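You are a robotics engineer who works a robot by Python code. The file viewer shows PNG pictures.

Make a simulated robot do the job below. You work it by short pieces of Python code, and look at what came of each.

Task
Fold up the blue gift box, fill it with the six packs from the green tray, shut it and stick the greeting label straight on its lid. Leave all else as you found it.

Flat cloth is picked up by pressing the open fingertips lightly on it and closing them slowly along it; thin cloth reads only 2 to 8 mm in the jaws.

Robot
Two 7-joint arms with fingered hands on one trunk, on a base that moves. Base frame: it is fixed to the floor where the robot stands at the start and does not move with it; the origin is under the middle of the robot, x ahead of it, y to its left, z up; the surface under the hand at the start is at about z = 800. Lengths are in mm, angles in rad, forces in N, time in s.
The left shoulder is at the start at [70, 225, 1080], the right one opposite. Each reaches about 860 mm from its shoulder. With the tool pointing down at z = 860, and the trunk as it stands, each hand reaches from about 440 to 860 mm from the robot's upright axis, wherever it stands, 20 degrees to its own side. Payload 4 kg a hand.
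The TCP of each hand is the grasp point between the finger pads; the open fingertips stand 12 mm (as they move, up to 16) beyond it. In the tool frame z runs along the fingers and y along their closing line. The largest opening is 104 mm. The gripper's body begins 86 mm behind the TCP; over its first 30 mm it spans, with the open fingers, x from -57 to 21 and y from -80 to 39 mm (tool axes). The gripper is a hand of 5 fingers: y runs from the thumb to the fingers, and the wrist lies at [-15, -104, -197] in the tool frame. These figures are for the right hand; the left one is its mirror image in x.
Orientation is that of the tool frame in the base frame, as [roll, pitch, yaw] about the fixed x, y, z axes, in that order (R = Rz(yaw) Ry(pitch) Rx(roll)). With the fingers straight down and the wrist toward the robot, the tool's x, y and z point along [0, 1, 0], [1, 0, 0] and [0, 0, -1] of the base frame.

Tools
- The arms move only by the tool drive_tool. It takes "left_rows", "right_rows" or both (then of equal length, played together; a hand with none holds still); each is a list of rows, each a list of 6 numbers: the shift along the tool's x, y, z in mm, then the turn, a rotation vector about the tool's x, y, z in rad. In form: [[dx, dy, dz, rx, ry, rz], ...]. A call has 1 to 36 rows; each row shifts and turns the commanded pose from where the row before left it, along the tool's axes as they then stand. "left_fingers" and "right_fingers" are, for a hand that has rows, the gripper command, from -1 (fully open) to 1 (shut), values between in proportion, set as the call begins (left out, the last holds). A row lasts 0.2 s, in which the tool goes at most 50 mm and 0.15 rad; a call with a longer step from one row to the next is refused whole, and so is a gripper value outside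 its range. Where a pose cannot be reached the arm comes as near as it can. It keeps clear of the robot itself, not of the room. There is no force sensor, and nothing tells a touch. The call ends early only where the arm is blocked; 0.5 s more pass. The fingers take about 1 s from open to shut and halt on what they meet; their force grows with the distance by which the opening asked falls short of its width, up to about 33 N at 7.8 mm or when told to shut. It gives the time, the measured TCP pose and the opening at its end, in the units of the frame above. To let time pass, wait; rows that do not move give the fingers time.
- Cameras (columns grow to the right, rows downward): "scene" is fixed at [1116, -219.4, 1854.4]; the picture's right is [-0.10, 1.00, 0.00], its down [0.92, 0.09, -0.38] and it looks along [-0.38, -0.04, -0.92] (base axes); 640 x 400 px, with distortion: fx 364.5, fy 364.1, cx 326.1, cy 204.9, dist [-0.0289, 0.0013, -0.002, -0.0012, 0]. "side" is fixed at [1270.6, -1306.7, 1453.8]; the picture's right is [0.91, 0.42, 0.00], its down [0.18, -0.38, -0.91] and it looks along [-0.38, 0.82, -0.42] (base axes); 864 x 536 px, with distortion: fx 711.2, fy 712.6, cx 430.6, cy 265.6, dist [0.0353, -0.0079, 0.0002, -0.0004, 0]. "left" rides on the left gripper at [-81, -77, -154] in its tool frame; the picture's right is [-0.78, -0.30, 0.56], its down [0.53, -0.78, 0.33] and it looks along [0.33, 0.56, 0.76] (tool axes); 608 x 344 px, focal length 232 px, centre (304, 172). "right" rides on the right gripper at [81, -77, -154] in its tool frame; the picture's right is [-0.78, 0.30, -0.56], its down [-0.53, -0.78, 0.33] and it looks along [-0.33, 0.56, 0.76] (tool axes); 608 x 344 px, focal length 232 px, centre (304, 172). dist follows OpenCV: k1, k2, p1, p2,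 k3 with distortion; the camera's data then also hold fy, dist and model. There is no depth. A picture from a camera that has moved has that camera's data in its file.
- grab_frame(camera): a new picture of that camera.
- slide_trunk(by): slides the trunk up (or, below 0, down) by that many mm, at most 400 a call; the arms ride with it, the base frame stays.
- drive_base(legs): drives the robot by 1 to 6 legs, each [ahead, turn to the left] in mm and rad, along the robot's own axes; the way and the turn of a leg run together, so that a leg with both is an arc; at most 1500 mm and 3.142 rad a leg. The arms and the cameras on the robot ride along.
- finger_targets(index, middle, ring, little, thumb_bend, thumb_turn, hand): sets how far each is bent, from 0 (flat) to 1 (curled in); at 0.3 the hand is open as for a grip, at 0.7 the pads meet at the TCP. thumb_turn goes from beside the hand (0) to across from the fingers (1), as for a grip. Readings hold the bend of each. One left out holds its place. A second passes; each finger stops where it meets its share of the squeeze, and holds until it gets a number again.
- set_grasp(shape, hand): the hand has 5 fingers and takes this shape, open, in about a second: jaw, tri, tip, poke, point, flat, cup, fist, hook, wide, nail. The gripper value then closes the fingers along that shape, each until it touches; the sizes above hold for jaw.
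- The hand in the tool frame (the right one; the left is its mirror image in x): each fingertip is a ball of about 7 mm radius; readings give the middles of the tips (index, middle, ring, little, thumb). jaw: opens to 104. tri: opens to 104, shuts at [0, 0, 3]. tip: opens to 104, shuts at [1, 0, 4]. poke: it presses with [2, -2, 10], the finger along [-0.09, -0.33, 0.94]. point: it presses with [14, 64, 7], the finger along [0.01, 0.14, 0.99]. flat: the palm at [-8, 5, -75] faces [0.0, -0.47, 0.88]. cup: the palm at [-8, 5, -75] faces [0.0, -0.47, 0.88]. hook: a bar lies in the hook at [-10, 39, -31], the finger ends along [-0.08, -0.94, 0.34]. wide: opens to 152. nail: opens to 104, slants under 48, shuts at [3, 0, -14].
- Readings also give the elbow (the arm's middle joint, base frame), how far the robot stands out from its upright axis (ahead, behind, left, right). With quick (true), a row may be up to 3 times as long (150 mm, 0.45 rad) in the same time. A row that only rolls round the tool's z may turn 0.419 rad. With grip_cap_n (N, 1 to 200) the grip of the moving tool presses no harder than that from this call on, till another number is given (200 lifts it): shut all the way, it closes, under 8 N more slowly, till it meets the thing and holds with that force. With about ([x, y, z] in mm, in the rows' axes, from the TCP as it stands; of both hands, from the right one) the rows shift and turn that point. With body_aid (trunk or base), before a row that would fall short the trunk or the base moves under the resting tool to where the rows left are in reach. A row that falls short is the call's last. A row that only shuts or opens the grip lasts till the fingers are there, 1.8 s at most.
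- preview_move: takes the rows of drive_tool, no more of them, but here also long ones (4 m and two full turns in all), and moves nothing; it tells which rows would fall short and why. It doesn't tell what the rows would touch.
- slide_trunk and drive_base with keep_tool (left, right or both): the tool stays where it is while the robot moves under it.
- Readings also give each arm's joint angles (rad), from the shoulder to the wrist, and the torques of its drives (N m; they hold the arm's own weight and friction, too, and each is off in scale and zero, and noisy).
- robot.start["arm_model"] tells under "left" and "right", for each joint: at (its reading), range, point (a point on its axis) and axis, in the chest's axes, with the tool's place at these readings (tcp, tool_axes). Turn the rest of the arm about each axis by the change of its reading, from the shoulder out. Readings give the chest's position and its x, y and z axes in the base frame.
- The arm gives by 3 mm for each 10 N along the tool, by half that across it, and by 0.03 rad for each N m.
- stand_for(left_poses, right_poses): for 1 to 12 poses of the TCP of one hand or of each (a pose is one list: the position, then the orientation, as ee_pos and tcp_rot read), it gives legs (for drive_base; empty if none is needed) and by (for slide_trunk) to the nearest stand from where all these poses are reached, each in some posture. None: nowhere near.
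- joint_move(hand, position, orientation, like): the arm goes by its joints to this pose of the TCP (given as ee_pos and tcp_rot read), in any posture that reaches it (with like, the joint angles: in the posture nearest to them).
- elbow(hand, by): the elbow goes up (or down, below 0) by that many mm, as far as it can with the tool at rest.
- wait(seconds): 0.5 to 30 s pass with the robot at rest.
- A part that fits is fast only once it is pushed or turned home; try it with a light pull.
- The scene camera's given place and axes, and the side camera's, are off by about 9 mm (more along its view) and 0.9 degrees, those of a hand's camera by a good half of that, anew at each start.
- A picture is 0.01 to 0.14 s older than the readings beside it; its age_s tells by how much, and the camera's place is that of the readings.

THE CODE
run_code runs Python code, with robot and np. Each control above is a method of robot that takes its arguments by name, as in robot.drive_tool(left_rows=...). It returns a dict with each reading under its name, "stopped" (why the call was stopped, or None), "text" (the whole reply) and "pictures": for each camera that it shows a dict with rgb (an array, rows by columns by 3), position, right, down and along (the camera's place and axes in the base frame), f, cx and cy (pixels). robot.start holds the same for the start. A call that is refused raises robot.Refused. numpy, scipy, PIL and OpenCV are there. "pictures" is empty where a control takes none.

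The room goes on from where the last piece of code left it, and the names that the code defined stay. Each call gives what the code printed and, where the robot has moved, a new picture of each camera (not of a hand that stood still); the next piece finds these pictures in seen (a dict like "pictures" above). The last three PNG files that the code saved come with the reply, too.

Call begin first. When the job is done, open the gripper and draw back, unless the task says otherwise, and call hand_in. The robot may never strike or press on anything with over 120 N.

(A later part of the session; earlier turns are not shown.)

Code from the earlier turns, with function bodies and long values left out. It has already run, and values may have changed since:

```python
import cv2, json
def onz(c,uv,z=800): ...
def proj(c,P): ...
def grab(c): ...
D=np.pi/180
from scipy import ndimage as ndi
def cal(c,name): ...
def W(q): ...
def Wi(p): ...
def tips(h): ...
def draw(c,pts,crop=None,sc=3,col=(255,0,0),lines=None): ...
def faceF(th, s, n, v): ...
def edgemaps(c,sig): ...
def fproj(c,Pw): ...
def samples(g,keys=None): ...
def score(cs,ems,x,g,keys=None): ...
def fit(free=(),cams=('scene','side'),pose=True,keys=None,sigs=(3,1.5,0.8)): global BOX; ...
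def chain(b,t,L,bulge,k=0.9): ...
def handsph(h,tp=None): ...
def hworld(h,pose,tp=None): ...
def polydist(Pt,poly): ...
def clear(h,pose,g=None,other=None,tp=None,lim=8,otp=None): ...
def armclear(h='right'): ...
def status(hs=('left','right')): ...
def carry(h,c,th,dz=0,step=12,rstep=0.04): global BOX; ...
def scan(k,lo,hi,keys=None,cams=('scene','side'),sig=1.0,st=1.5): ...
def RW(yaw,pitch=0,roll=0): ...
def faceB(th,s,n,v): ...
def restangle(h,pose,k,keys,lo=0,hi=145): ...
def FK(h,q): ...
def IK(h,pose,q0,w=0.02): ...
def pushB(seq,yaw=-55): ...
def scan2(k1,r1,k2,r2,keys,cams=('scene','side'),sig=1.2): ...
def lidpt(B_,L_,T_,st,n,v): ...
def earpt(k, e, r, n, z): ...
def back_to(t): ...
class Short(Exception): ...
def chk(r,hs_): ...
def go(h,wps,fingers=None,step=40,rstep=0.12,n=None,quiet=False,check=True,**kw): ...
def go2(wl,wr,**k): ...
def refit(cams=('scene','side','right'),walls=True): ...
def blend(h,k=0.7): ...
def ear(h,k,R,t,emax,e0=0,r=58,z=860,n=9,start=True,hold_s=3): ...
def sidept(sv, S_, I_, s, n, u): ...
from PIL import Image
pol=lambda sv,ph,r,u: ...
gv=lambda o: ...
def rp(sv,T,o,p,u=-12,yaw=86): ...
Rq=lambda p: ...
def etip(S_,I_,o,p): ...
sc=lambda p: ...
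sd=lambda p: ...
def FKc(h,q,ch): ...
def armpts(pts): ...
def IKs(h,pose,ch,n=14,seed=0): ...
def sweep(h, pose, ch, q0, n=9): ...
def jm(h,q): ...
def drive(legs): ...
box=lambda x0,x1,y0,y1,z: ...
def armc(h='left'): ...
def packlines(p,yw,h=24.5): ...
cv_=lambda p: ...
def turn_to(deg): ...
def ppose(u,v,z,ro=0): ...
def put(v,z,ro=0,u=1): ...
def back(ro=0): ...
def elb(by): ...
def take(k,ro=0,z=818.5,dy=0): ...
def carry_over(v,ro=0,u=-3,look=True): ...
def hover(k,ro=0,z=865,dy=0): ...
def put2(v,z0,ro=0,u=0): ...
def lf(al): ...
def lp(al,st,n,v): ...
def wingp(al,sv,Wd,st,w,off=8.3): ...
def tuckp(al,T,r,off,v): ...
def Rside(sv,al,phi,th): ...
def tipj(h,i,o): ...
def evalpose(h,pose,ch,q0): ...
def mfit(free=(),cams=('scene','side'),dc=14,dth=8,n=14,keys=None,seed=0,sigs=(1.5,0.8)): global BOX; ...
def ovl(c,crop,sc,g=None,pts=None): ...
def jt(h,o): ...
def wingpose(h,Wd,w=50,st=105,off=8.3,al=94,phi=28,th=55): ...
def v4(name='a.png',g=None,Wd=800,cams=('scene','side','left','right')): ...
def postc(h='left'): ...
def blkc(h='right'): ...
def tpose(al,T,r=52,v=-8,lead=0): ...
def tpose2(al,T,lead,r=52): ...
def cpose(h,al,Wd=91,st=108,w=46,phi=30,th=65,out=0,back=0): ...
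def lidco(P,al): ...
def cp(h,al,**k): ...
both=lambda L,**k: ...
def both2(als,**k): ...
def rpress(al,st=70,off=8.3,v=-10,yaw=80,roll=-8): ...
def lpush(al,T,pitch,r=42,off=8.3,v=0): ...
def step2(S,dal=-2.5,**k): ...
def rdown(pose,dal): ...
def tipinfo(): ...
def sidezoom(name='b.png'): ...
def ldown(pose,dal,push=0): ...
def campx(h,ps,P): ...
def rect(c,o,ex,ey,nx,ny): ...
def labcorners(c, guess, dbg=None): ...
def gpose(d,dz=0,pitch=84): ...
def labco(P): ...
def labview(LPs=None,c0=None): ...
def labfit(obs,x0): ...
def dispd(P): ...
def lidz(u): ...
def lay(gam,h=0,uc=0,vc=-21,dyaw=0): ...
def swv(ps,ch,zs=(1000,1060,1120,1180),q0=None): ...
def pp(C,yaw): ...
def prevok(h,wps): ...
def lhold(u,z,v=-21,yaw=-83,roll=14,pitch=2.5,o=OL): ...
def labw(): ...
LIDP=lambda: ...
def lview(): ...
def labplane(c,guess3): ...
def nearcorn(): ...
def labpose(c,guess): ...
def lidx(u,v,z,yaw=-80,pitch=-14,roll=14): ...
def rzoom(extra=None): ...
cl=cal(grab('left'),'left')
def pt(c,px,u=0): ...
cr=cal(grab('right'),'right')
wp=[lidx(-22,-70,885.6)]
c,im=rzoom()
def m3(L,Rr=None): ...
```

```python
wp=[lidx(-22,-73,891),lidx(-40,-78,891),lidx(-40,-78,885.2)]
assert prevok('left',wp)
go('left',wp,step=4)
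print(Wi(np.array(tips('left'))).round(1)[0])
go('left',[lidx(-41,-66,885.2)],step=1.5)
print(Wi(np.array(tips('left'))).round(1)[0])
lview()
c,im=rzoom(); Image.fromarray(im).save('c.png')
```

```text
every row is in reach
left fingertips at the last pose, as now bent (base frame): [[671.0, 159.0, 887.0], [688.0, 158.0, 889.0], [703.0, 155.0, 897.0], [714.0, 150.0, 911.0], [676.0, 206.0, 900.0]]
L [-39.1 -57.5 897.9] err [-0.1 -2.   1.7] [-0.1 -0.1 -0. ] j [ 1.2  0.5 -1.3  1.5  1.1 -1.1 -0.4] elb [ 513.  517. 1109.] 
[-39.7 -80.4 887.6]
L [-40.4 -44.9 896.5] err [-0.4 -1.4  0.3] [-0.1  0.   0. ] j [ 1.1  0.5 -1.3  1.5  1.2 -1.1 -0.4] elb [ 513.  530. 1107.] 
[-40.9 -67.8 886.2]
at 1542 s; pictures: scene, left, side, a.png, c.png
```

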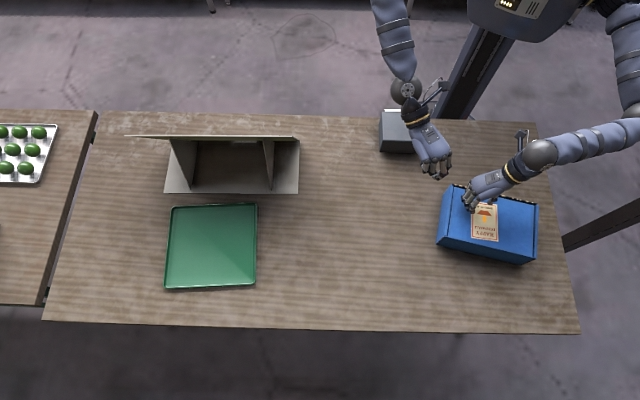

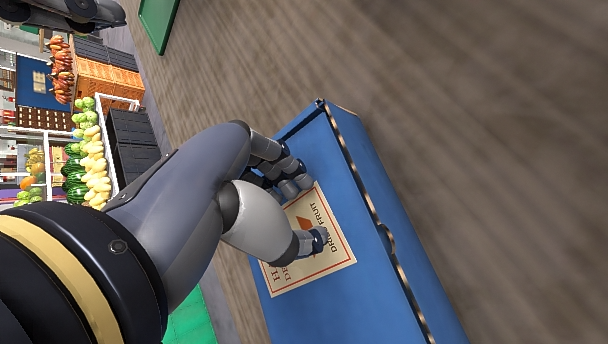

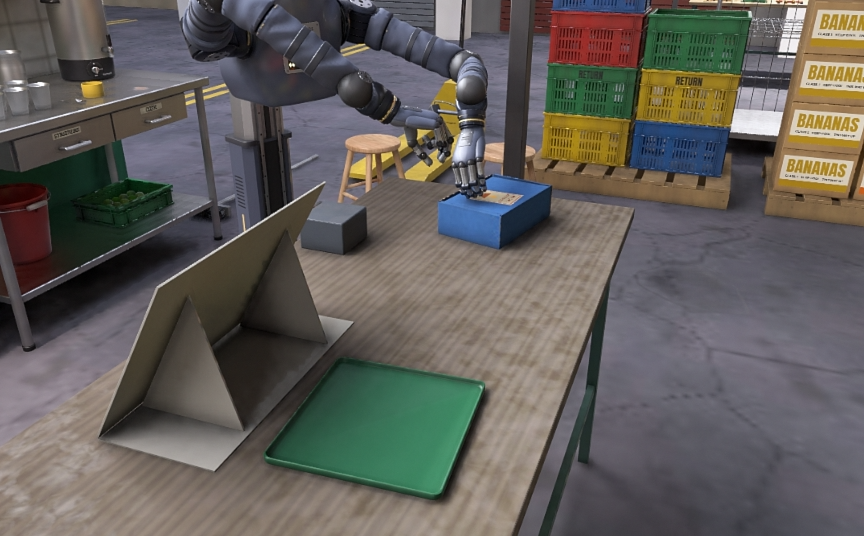

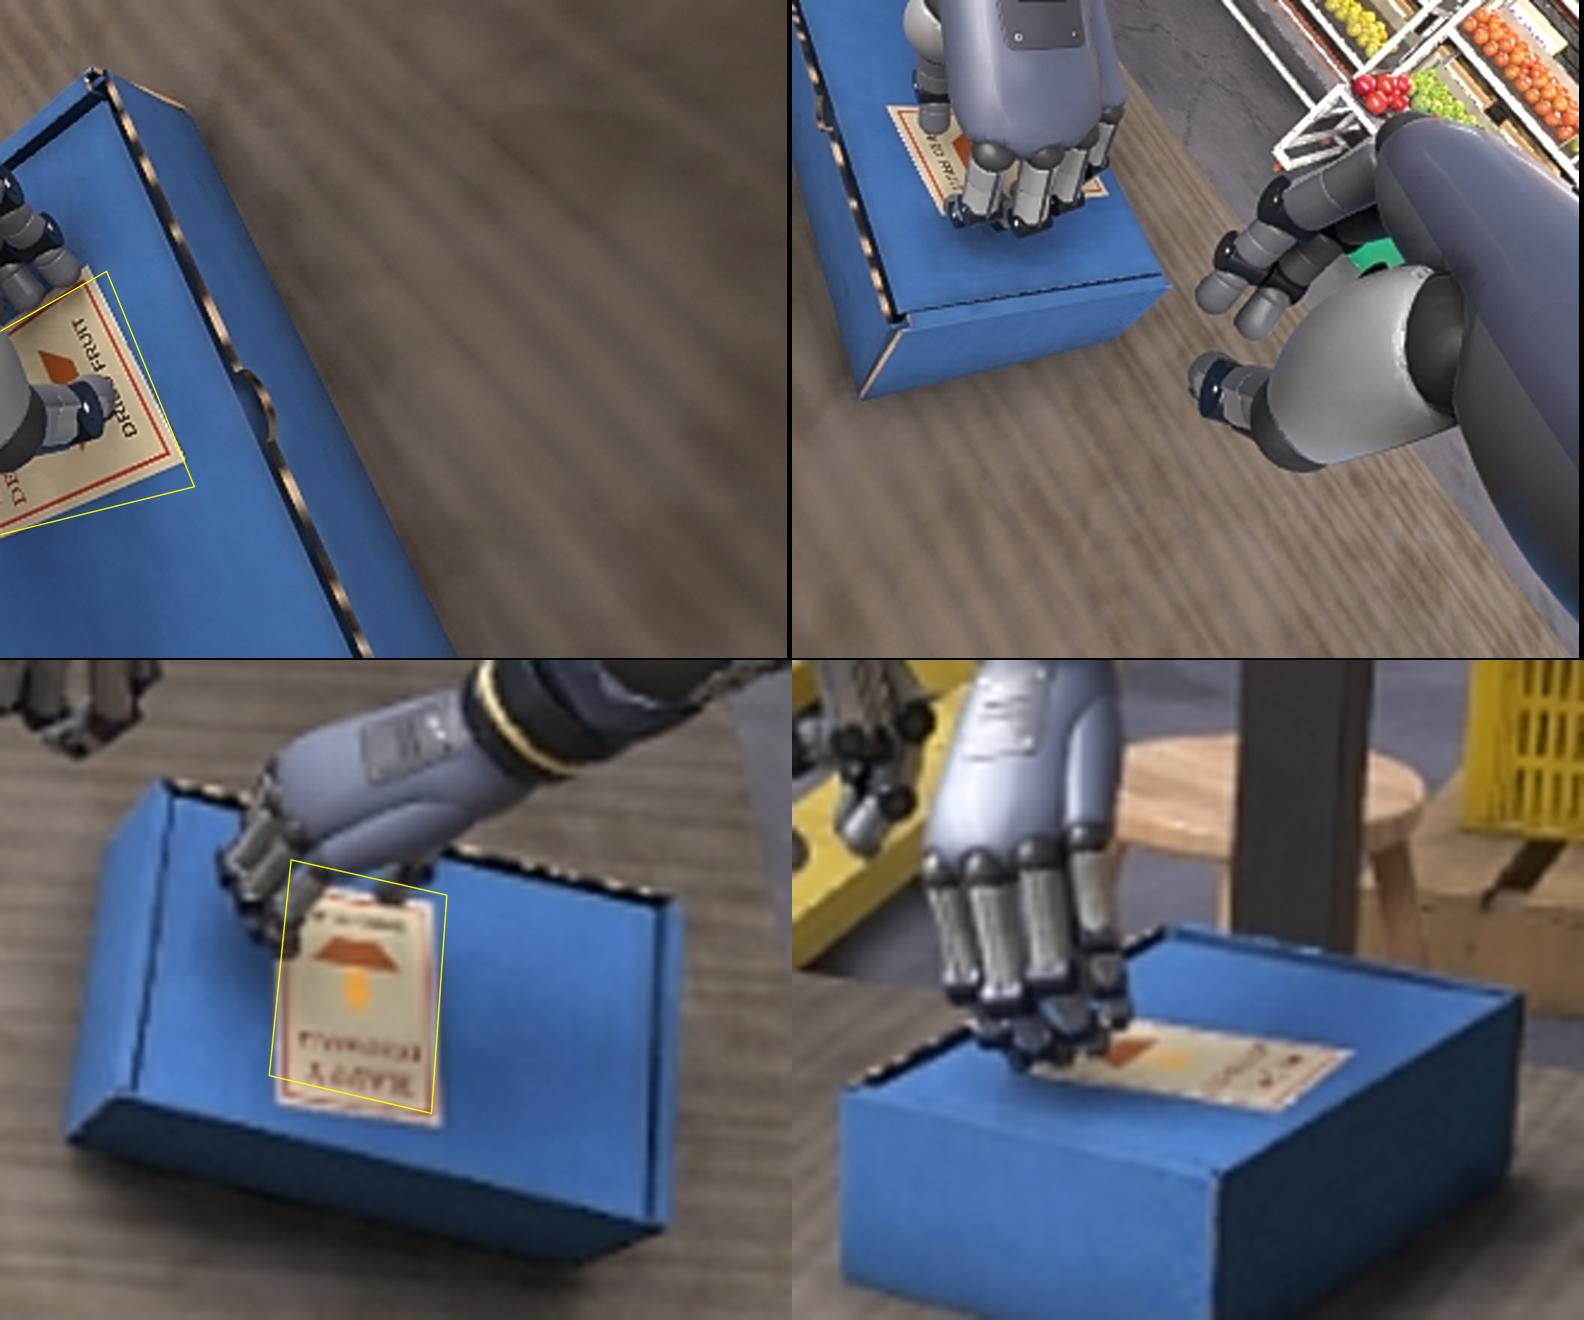

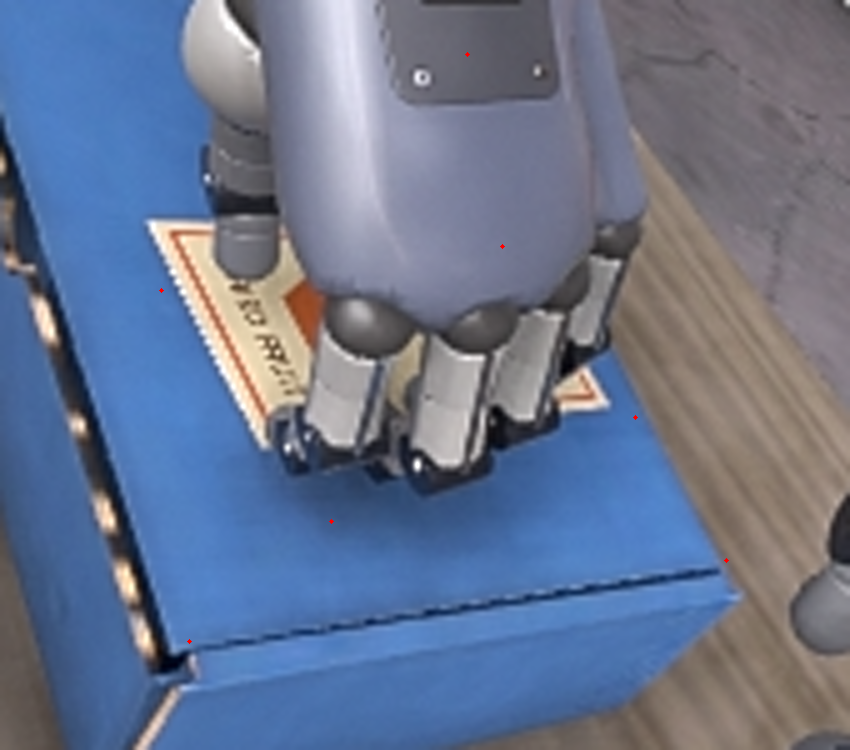

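```python
m3(dict(NL=(185,459),NR=(89,264),FL=((271-280)*2.4,(298-70)*2.4)),dict(NL=(147,220),NR=(264,450),FR=(610,406)))
cl=cal(grab('left'),'left')
Image.fromarray(draw(cl,None,(240,80,460,344),4)).save('a.png')
```

```text
{'NL': [-57.1, 8.7], 'NR': [-50.6, -64.8], 'FL': [56.0, 20.1]}
yaw 5.8 5.1 centre [  2.7 -22.3]
{'NL': [-55.4, 9.7], 'NR': [-47.8, -67.0], 'FR': [65.6, -54.7]}
at 1542 s; pictures: a.png
```

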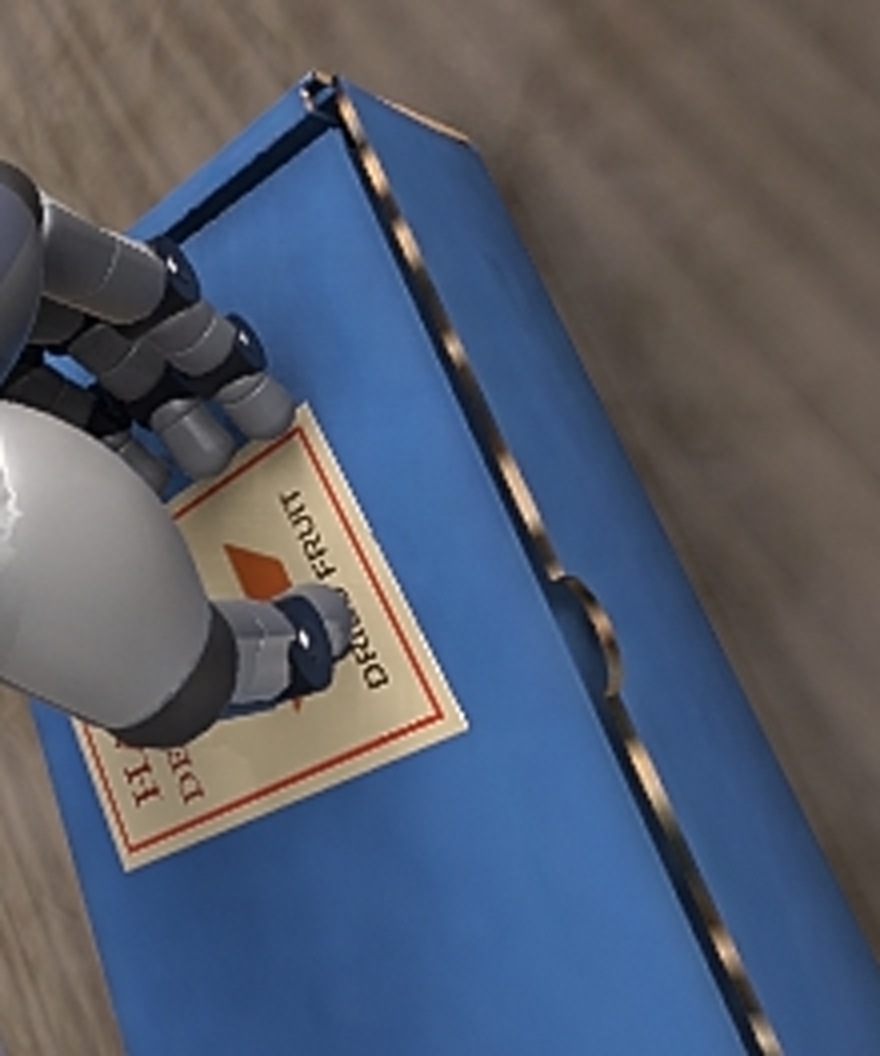

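```python
go('left',[lidx(-42,-61,885.2)],step=1.5)
print(Wi(np.array(tips('left'))).round(1)[0])
wp=[lidx(-42,-65,893),lidx(-42,-65,910),lidx(10,30,915),lidx(45,32,905)]
assert prevok('left',wp)
go('left',wp[:1],step=3);go('left',wp[1:],step=20)
print(Wi(np.array(tips('left'))).round(1))
lview()
c,im=rzoom(); Image.fromarray(im).save('c.png')
```

```text
L [-42.1 -41.1 898.5] err [-1.1 -2.6  2.3] [-0.1 -0.1 -0. ] j [ 1.1  0.6 -1.3  1.5  1.2 -1.1 -0.4] elb [ 512.  534. 1109.] 
[-43.5 -64.9 887. ]
every row is in reach
left fingertips at the last pose, as now bent (base frame): [[772.0, 253.0, 906.0], [788.0, 253.0, 910.0], [804.0, 251.0, 917.0], [815.0, 245.0, 931.0], [777.0, 301.0, 920.0]]
L [-40.7 -42.2 906.3] err [0.3 0.3 2.3] [ 0. -0.  0.] j [ 1.2  0.6 -1.3  1.5  1.2 -1.2 -0.4] elb [ 512.  532. 1112.] 
L [ 45.1  53.8 916.1] err [-0.8 -0.7  0.1] [0.  0.1 0.1] j [ 1.2  0.6 -1.2  1.2  1.4 -1.2 -0.9] elb [ 519.  542. 1130.] 
[[ 45.   30.8 905. ]
 [ 60.8  34.  908.8]
 [ 77.1  32.8 916.8]
 [ 88.3  29.7 930.7]
 [ 41.3  78.8 919.6]]
at 1546 s; pictures: scene, left, side, a.png, c.png
```

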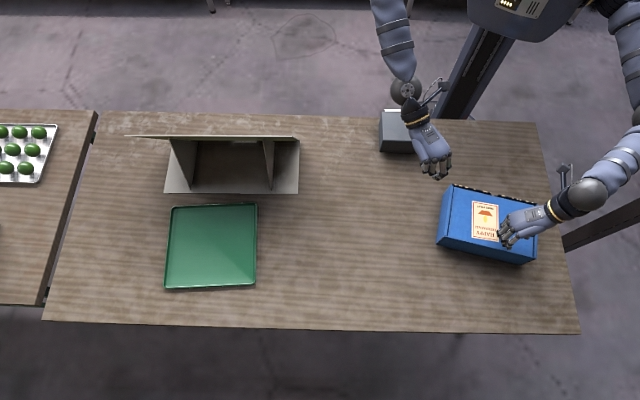

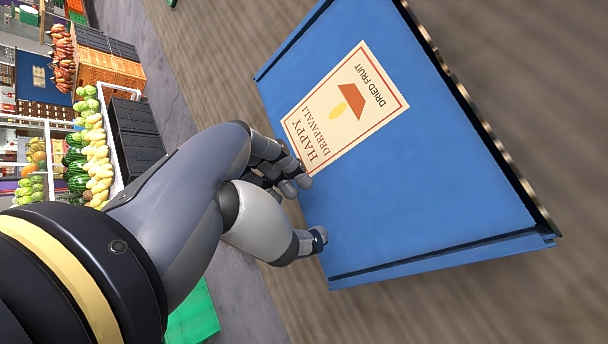

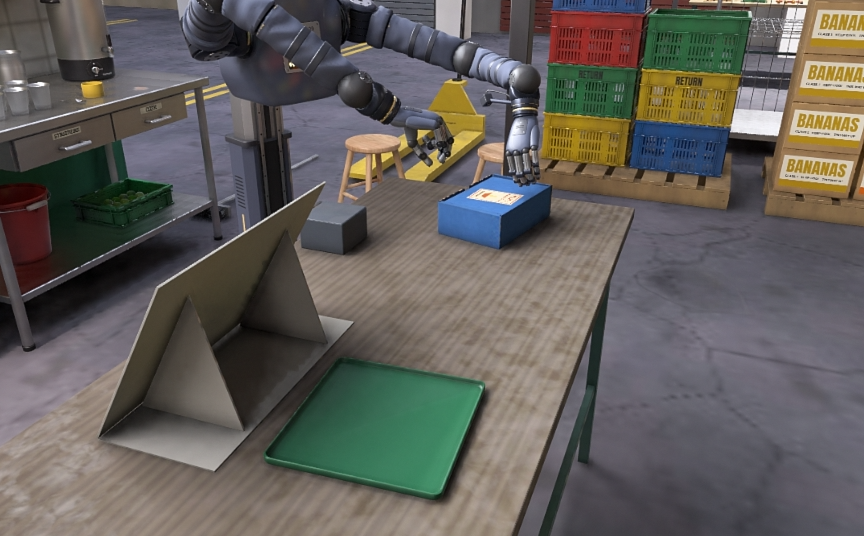

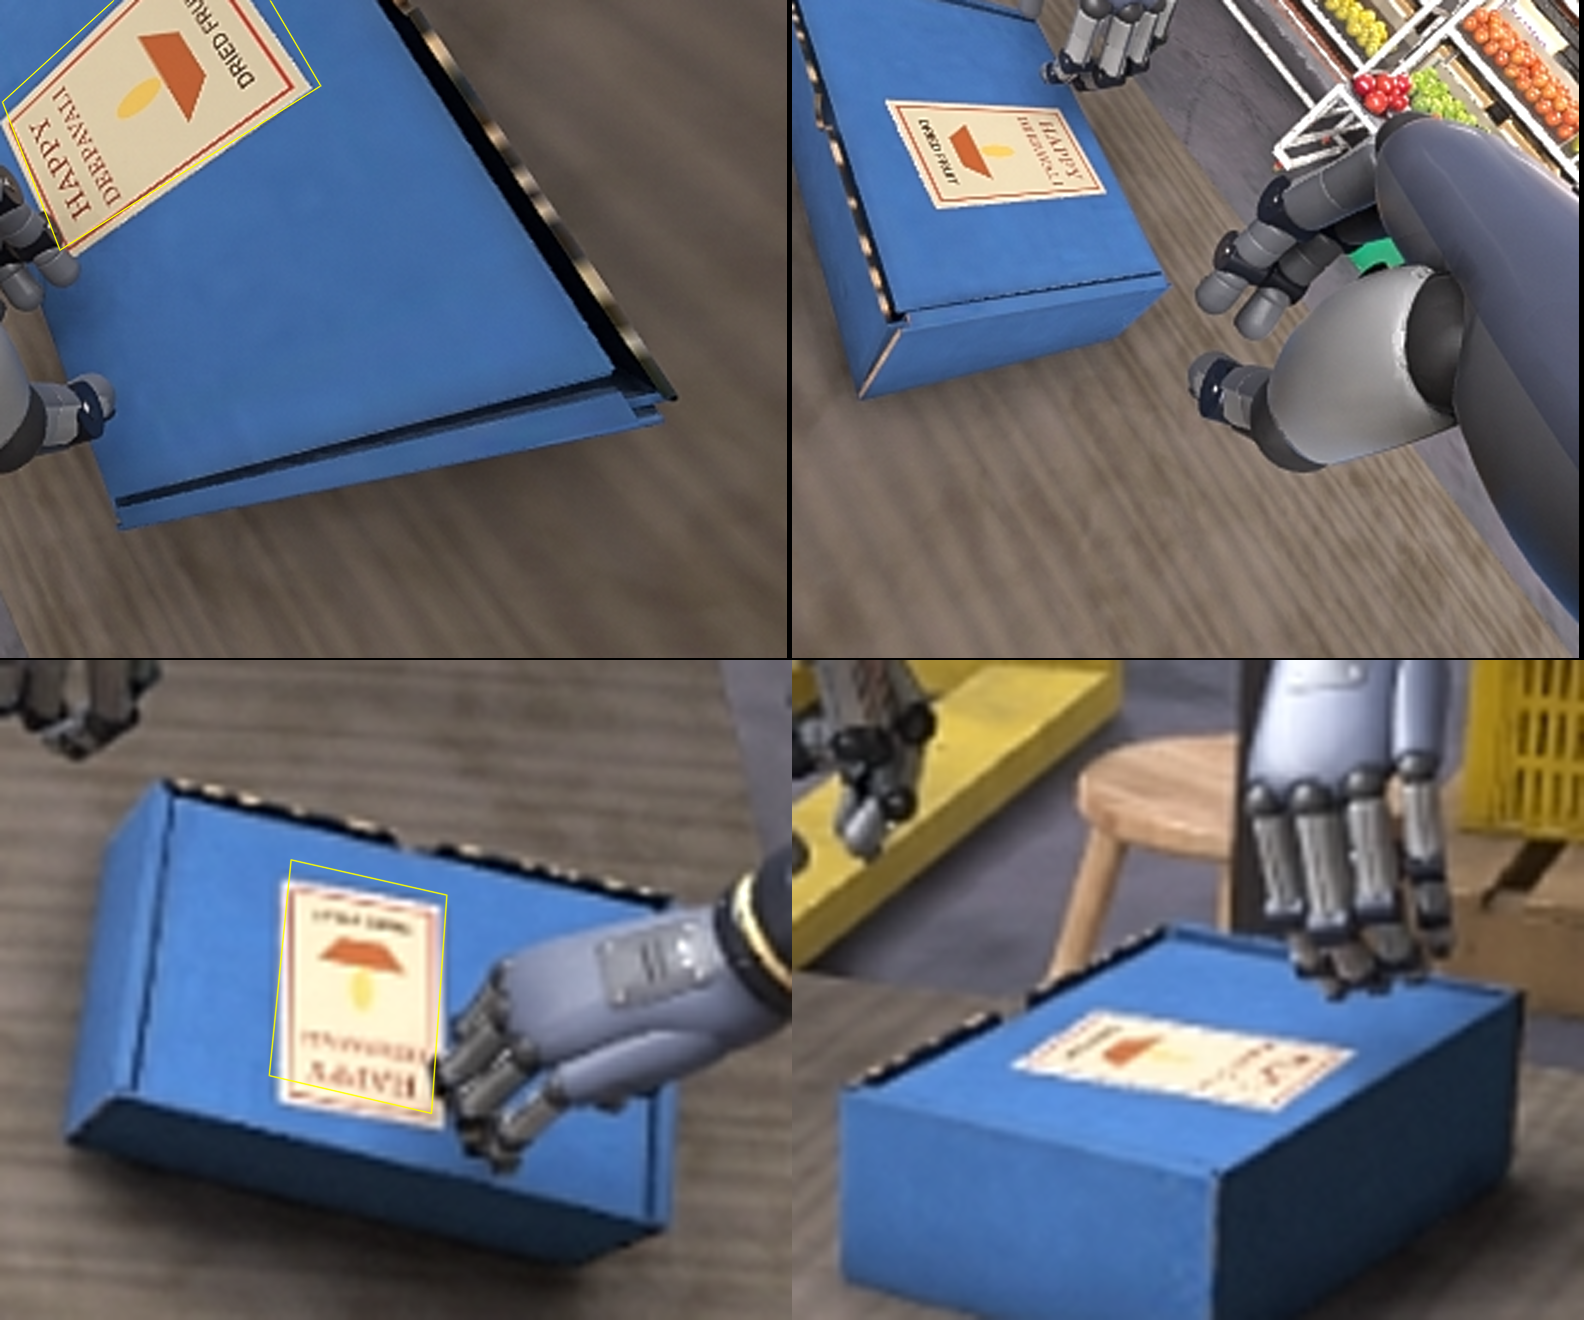

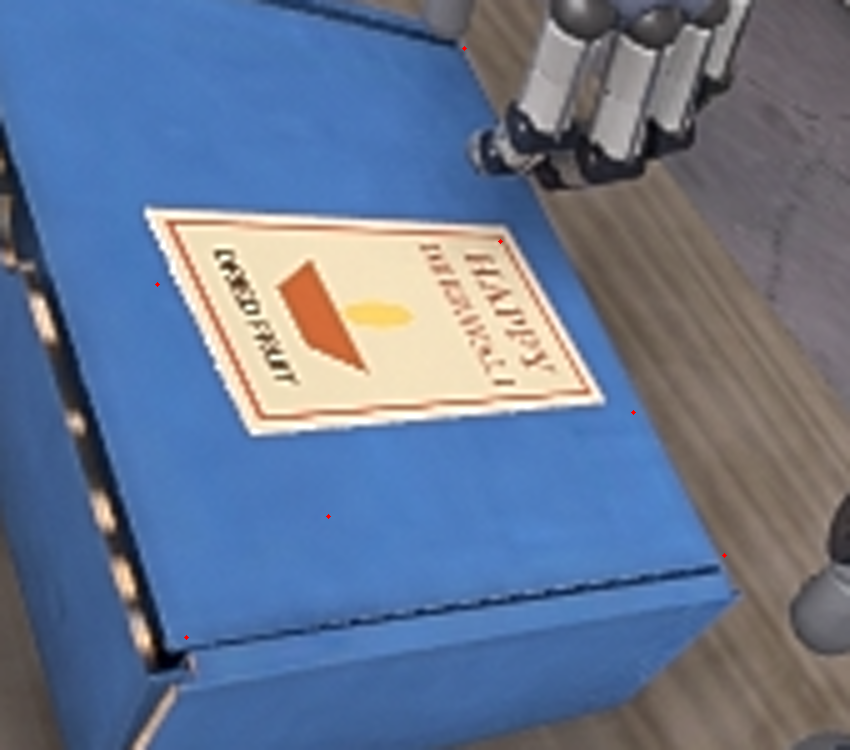

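```python
def rect(c,s=3,U=(-100,100),V=(-135,135)):
    us=np.arange(U[1],U[0],-1/s);vs=np.arange(V[1],V[0],-1/s)
    uu,vv=np.meshgrid(us,vs,indexing='ij')
    P=W(np.c_[uu.ravel(),vv.ravel(),lidz(uu.ravel())+0.4]);q=proj(c,P).astype(np.float32).reshape(*uu.shape,2)
    return cv2.remap(np.ascontiguousarray(c['rgb']),q[...,0],q[...,1],cv2.INTER_CUBIC),us,vs
def edgefit(im,us,vs,axis,pos,span,w=5,sign=0,lab=False,slope=0):
    f=im.astype(float);f=(f[...,0]*0.6+f[...,1]*0.4-0.3*f[...,2]) if lab else f[...,2]-0.5*f[...,0]
    s=abs(1/(us[1]-us[0]));T=np.linspace(*span,30);d=np.linspace(-w,w,int(2*w*8)+1);E=[]
    for t in T:
        x=pos+d+slope*(t-np.mean(span))
        u,v=(x,np.full_like(x,t)) if axis=='u' else (np.full_like(x,t),x)
        y=ndi.map_coordinates(ndi.gaussian_filter(f,1) if False else f,[(us[0]-u)*s,(vs[0]-v)*s],order=1)
        g=np.gradient(ndi.gaussian_filter1d(y,4))*sign;E.append(x[g.argmax()])
    E=np.array(E);k=np.ones(len(T),bool)
    for it in range(4):
        a=np.polyfit(T[k],E[k],1);r=np.abs(E-np.polyval(a,T));k=r<=max(0.3,np.percentile(r,70))
    ang=np.degrees(np.arctan(a[0]))*(1 if axis=='v' else -1)
    return round(float(np.polyval(a,np.mean(span))),1),round(float(ang),2),round(float(r[k].std()),2)
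def lmeas(cams=('left','right'),cu=3,cv_=-20,yaw=2,show=True):
    ims=[]
    for n in cams:
        c=cal(grab(n),n);im,us,vs=rect(c);ims.append(im);t=np.tan(yaw*D)
        o=dict(near=edgefit(im,us,vs,'u',cu-57,(cv_-30,cv_+30),6,1,True,-t),far=edgefit(im,us,vs,'u',cu+57,(cv_-30,cv_+25),6,-1,True,-t),
          right=edgefit(im,us,vs,'v',cv_-38,(cu-48,cu+48),6,1,True,t),left=edgefit(im,us,vs,'v',cv_+38,(cu-48,cu+35),6,-1,True,t))
        l=dict(front=edgefit(im,us,vs,'u',-78,(-105,105),6,1),back=edgefit(im,us,vs,'u',82,(-105,10),6,-1),right=edgefit(im,us,vs,'v',-117,(-60,70),5,1),left=edgefit(im,us,vs,'v',117,(-60,40),5,-1))
        print(n,'label',o,'\n     lid',l)
    if show: Image.fromarray(np.hstack(ims)).save('a.png')
lmeas()
```

```text
left label {'near': (-52.0, 4.03, 0.05), 'far': (61.0, 4.04, 0.04), 'right': (-55.7, 3.6, 0.04), 'left': (19.1, 3.77, 0.05)} 
     lid {'front': (-80.5, -0.33, 0.04), 'back': (78.7, -2.71, 0.5), 'right': (-114.0, -0.99, 0.08), 'left': (116.5, -0.36, 0.03)}
right label {'near': (-52.5, 4.22, 0.08), 'far': (62.9, 3.96, 0.07), 'right': (-59.5, 4.46, 0.07), 'left': (16.6, 4.47, 0.08)} 
     lid {'front': (-81.3, -0.46, 0.08), 'back': (79.2, -0.56, 0.1), 'right': (-119.9, -0.48, 0.1), 'left': (114.4, 0.82, 0.12)}
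at 1546 s; pictures: a.png
```

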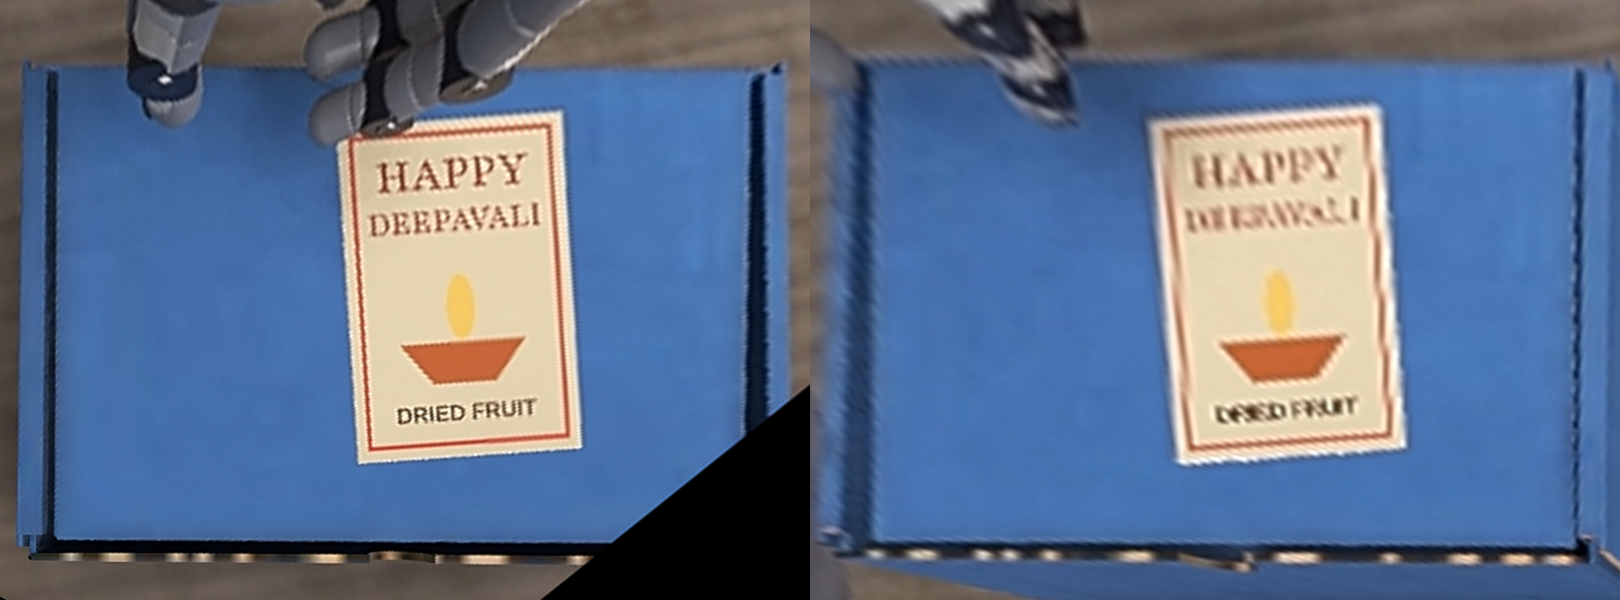

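```python
for yaw,pitch,roll in [(-80,-14,14),(-70,-14,14),(-60,-14,14),(-70,-14,22),(-60,-14,25)]:
    wp=[lidx(60,0,903,yaw,pitch,roll),lidx(73,-46,897,yaw,pitch,roll),lidx(73,-46,888,yaw,pitch,roll),lidx(62,-46,888,yaw,pitch,roll)]
    print(yaw,pitch,roll,prevok('left',wp))
```

```text
every row is in reach
left fingertips at the last pose, as now bent (base frame): [[776.0, 174.0, 889.0], [793.0, 174.0, 893.0], [808.0, 171.0, 900.0], [819.0, 166.0, 914.0], [781.0, 222.0, 903.0]]
-80 -14 14 True
every row is in reach
left fingertips at the last pose, as now bent (base frame): [[776.0, 175.0, 889.0], [793.0, 177.0, 893.0], [809.0, 177.0, 900.0], [820.0, 173.0, 914.0], [773.0, 222.0, 903.0]]
-70 -14 14 True
every row is in reach
left fingertips at the last pose, as now bent (base frame): [[776.0, 174.0, 889.0], [792.0, 179.0, 893.0], [808.0, 182.0, 900.0], [820.0, 181.0, 914.0], [765.0, 220.0, 903.0]]
-60 -14 14 True
every row is in reach
left fingertips at the last pose, as now bent (base frame): [[776.0, 175.0, 889.0], [792.0, 176.0, 895.0], [807.0, 175.0, 904.0], [816.0, 171.0, 920.0], [773.0, 221.0, 904.0]]
-70 -14 22 True
every row is in reach
left fingertips at the last pose, as now bent (base frame): [[776.0, 174.0, 889.0], [791.0, 178.0, 896.0], [805.0, 180.0, 906.0], [815.0, 177.0, 922.0], [764.0, 220.0, 904.0]]
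-60 -14 25 True
at 1546 s; pictures: scene, side
```

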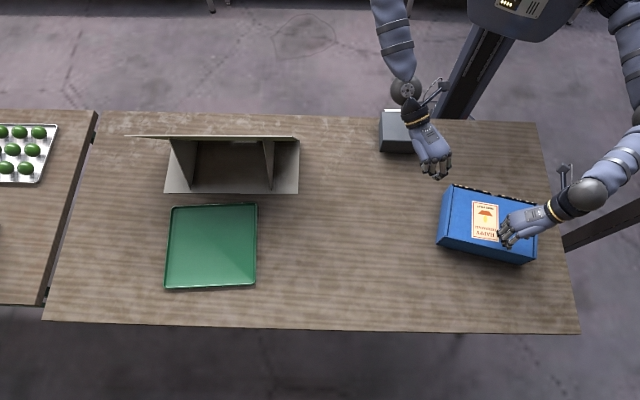

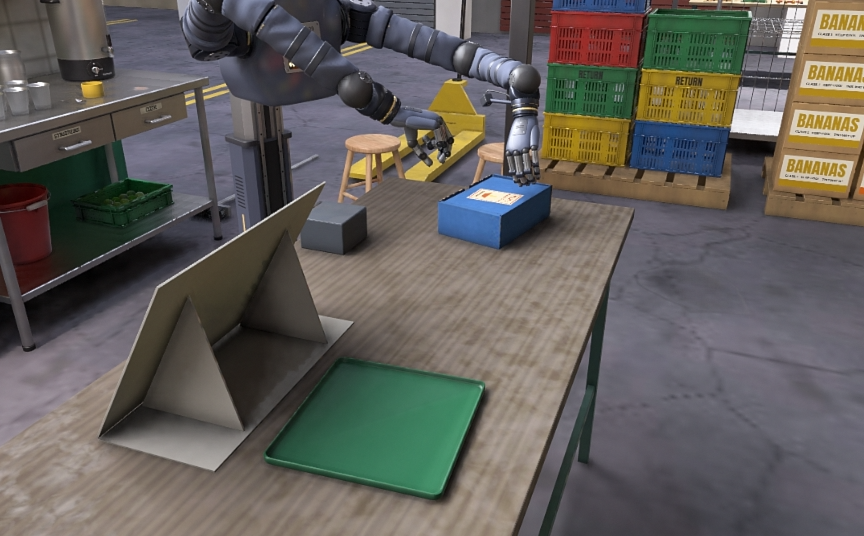

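```python
li=lambda u,v,z:lidx(u,v,z,-70,-14,18)
wp=[li(60,0,905),li(73,-46,900),li(73,-46,893)]
assert prevok('left',wp)
go('left',wp[:2],step=15);go('left',wp[2:],step=3)
print(Wi(np.array(tips('left'))).round(1))
ims=[]
for n in ('left','right'):
    c=cal(grab(n),n);ims.append(rect(c)[0])
Image.fromarray(np.hstack(ims)).save('a.png');sidezoom()
```

```text
every row is in reach
left fingertips at the last pose, as now bent (base frame): [[787.0, 173.0, 894.0], [803.0, 175.0, 899.0], [819.0, 174.0, 907.0], [829.0, 170.0, 922.0], [784.0, 220.0, 908.0]]
L [ 70.2 -24.8 912.4] err [ 0.5 -0.9  1.1] [ 0.1 -0.1 -0.4] j [ 1.2  0.4 -1.2  1.   1.2 -1.1 -0.6] elb [ 523.  472. 1130.] 
L [ 70.1 -25.2 904.5] err [ 0.4 -1.3  0.2] [ 0.1 -0.1 -0.4] j [ 1.2  0.4 -1.2  1.   1.1 -1.1 -0.6] elb [ 522.  475. 1125.] 
[[ 74.1 -47.6 893.1]
 [ 89.  -42.3 898.1]
 [104.7 -41.2 907.2]
 [115.3 -43.  921.7]
 [ 62.3  -1.1 908.1]]
at 1549 s; pictures: scene, left, side, a.png, b.png
```

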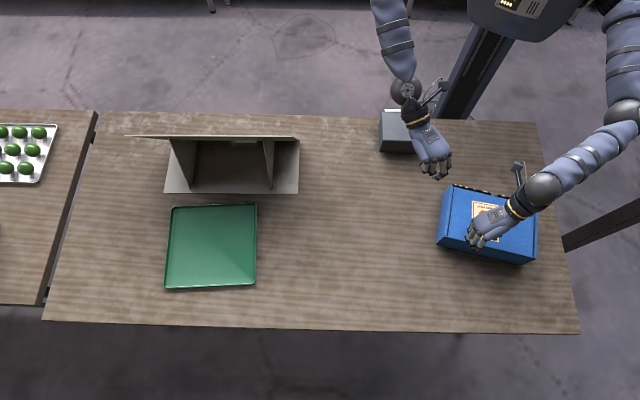

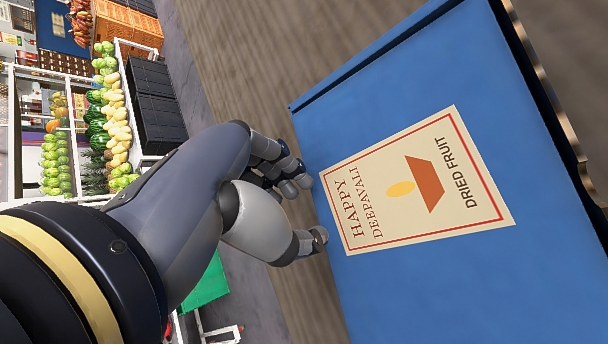

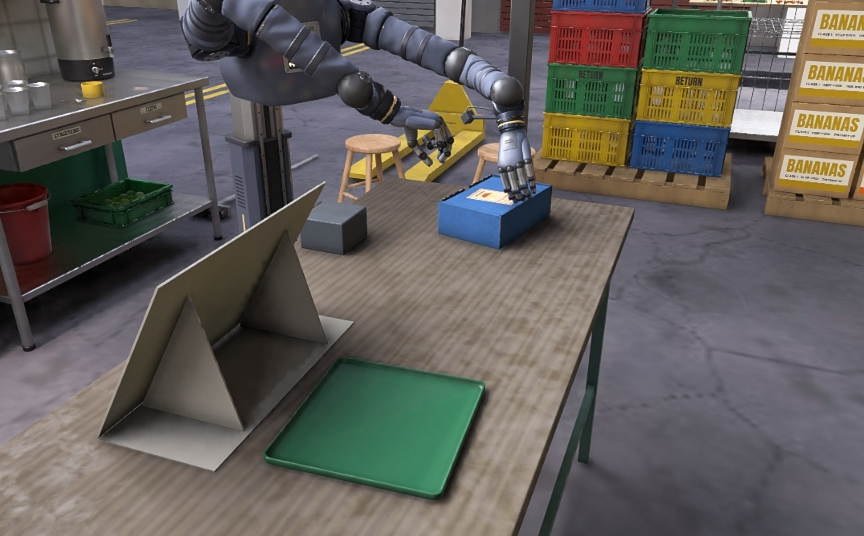

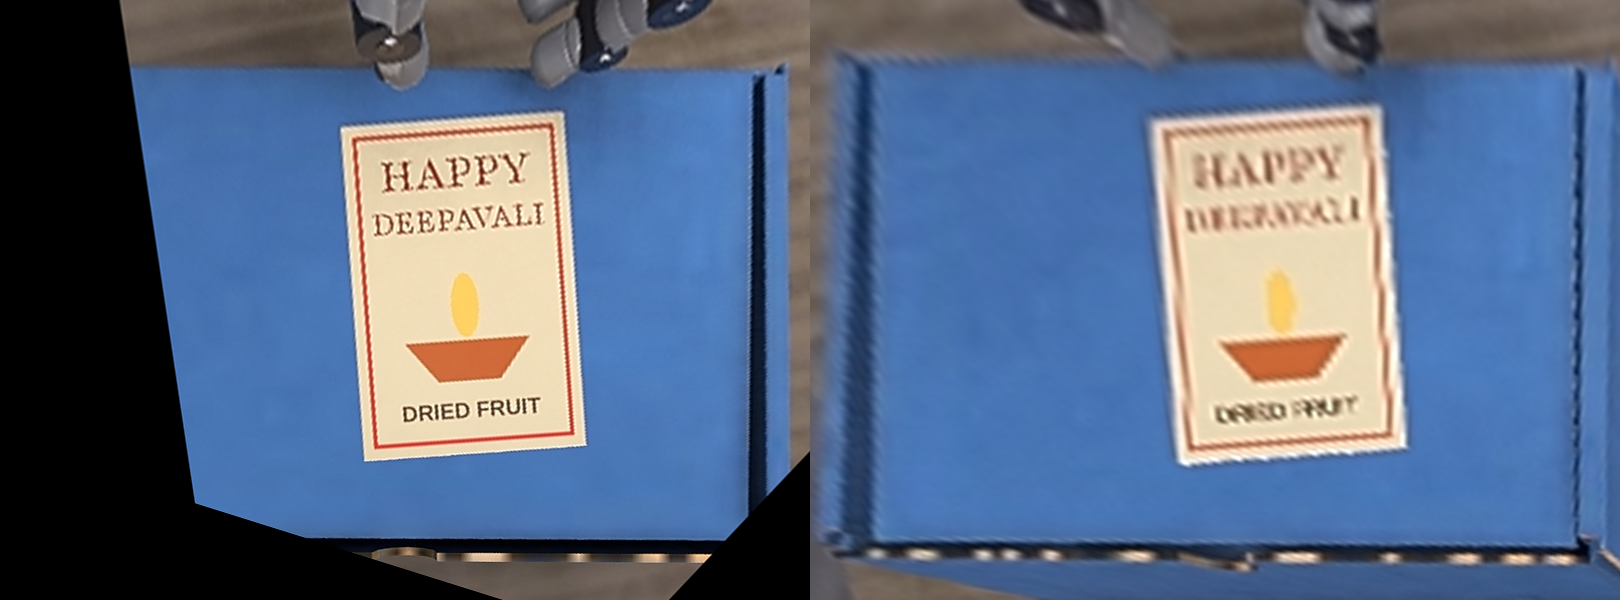

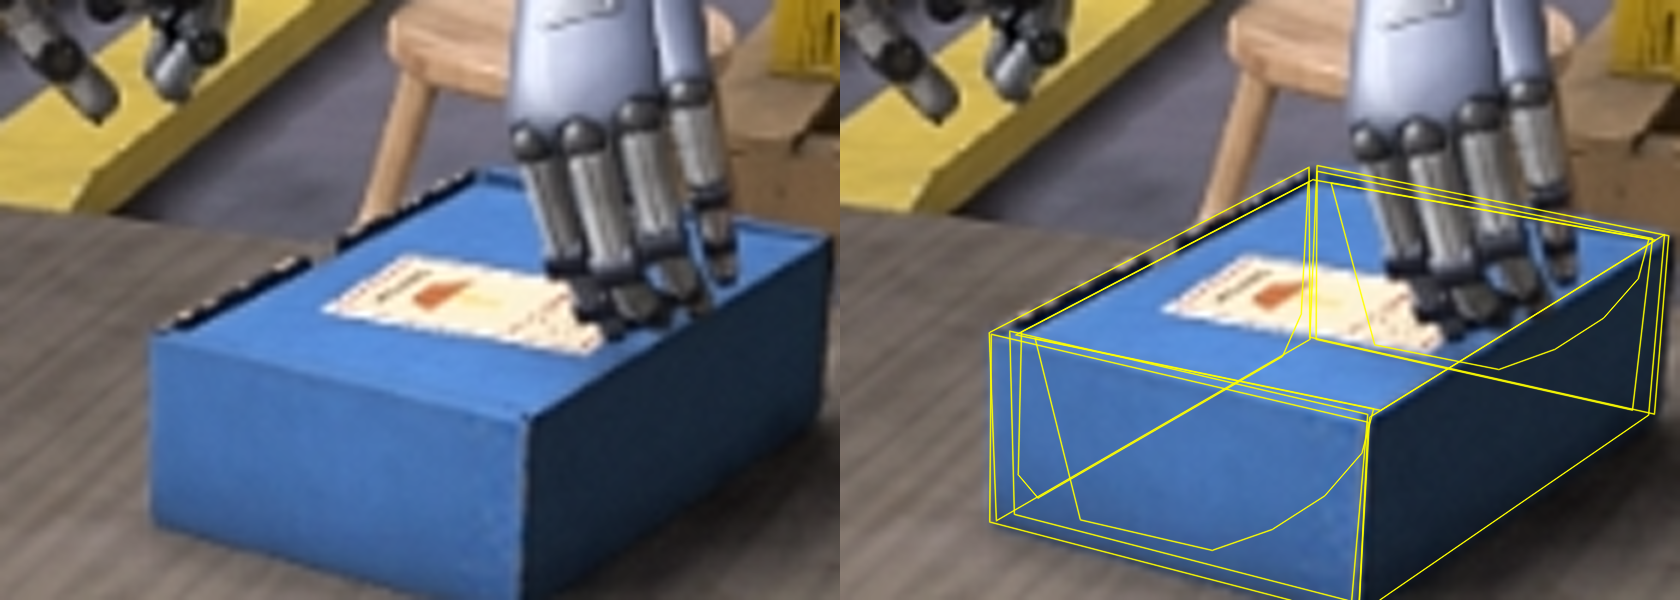

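```python
go('left',[li(71.5,-45,887.6)],step=1.5)
print(Wi(np.array(tips('left'))).round(1)[0])
go('left',[li(61,-45,887.3)],step=1.2)
print(Wi(np.array(tips('left'))).round(1)[0])
lmeas(cu=3)
```

```text
L [ 68.2 -25.3 901.7] err [-0.  -2.4  2.8] [-0.1 -0.2 -0.3] j [ 1.2  0.4 -1.2  1.   1.1 -1.1 -0.6] elb [ 521.  475. 1122.] 
[ 72.3 -47.8 890.3]
L [ 58.2 -23.4 900. ] err [ 0.5 -0.5  1.4] [-0.2 -0.2 -0.3] j [ 1.2  0.4 -1.3  1.1  1.1 -1.1 -0.6] elb [ 521.  486. 1121.] 
[ 62.3 -45.9 888.7]
left label {'near': (-56.4, 2.82, 0.03), 'far': (56.1, 2.74, 0.06), 'right': (-57.2, 2.6, 0.03), 'left': (17.1, 2.79, 0.03)} 
     lid {'front': (-79.9, -0.41, 0.03), 'back': (78.2, -0.43, 0.92), 'right': (-115.9, -0.78, 0.05), 'left': (112.0, 0.0, 0.0)}
right label {'near': (-57.3, 2.75, 0.08), 'far': (57.6, 2.58, 0.08), 'right': (-59.6, 3.36, 0.07), 'left': (16.5, 3.34, 0.07)} 
     lid {'front': (-81.2, -0.49, 0.05), 'back': (78.9, -0.44, 0.17), 'right': (-120.0, -0.44, 0.1), 'left': (114.1, 0.62, 0.11)}
at 1552 s; pictures: scene, left, side, a.png
```

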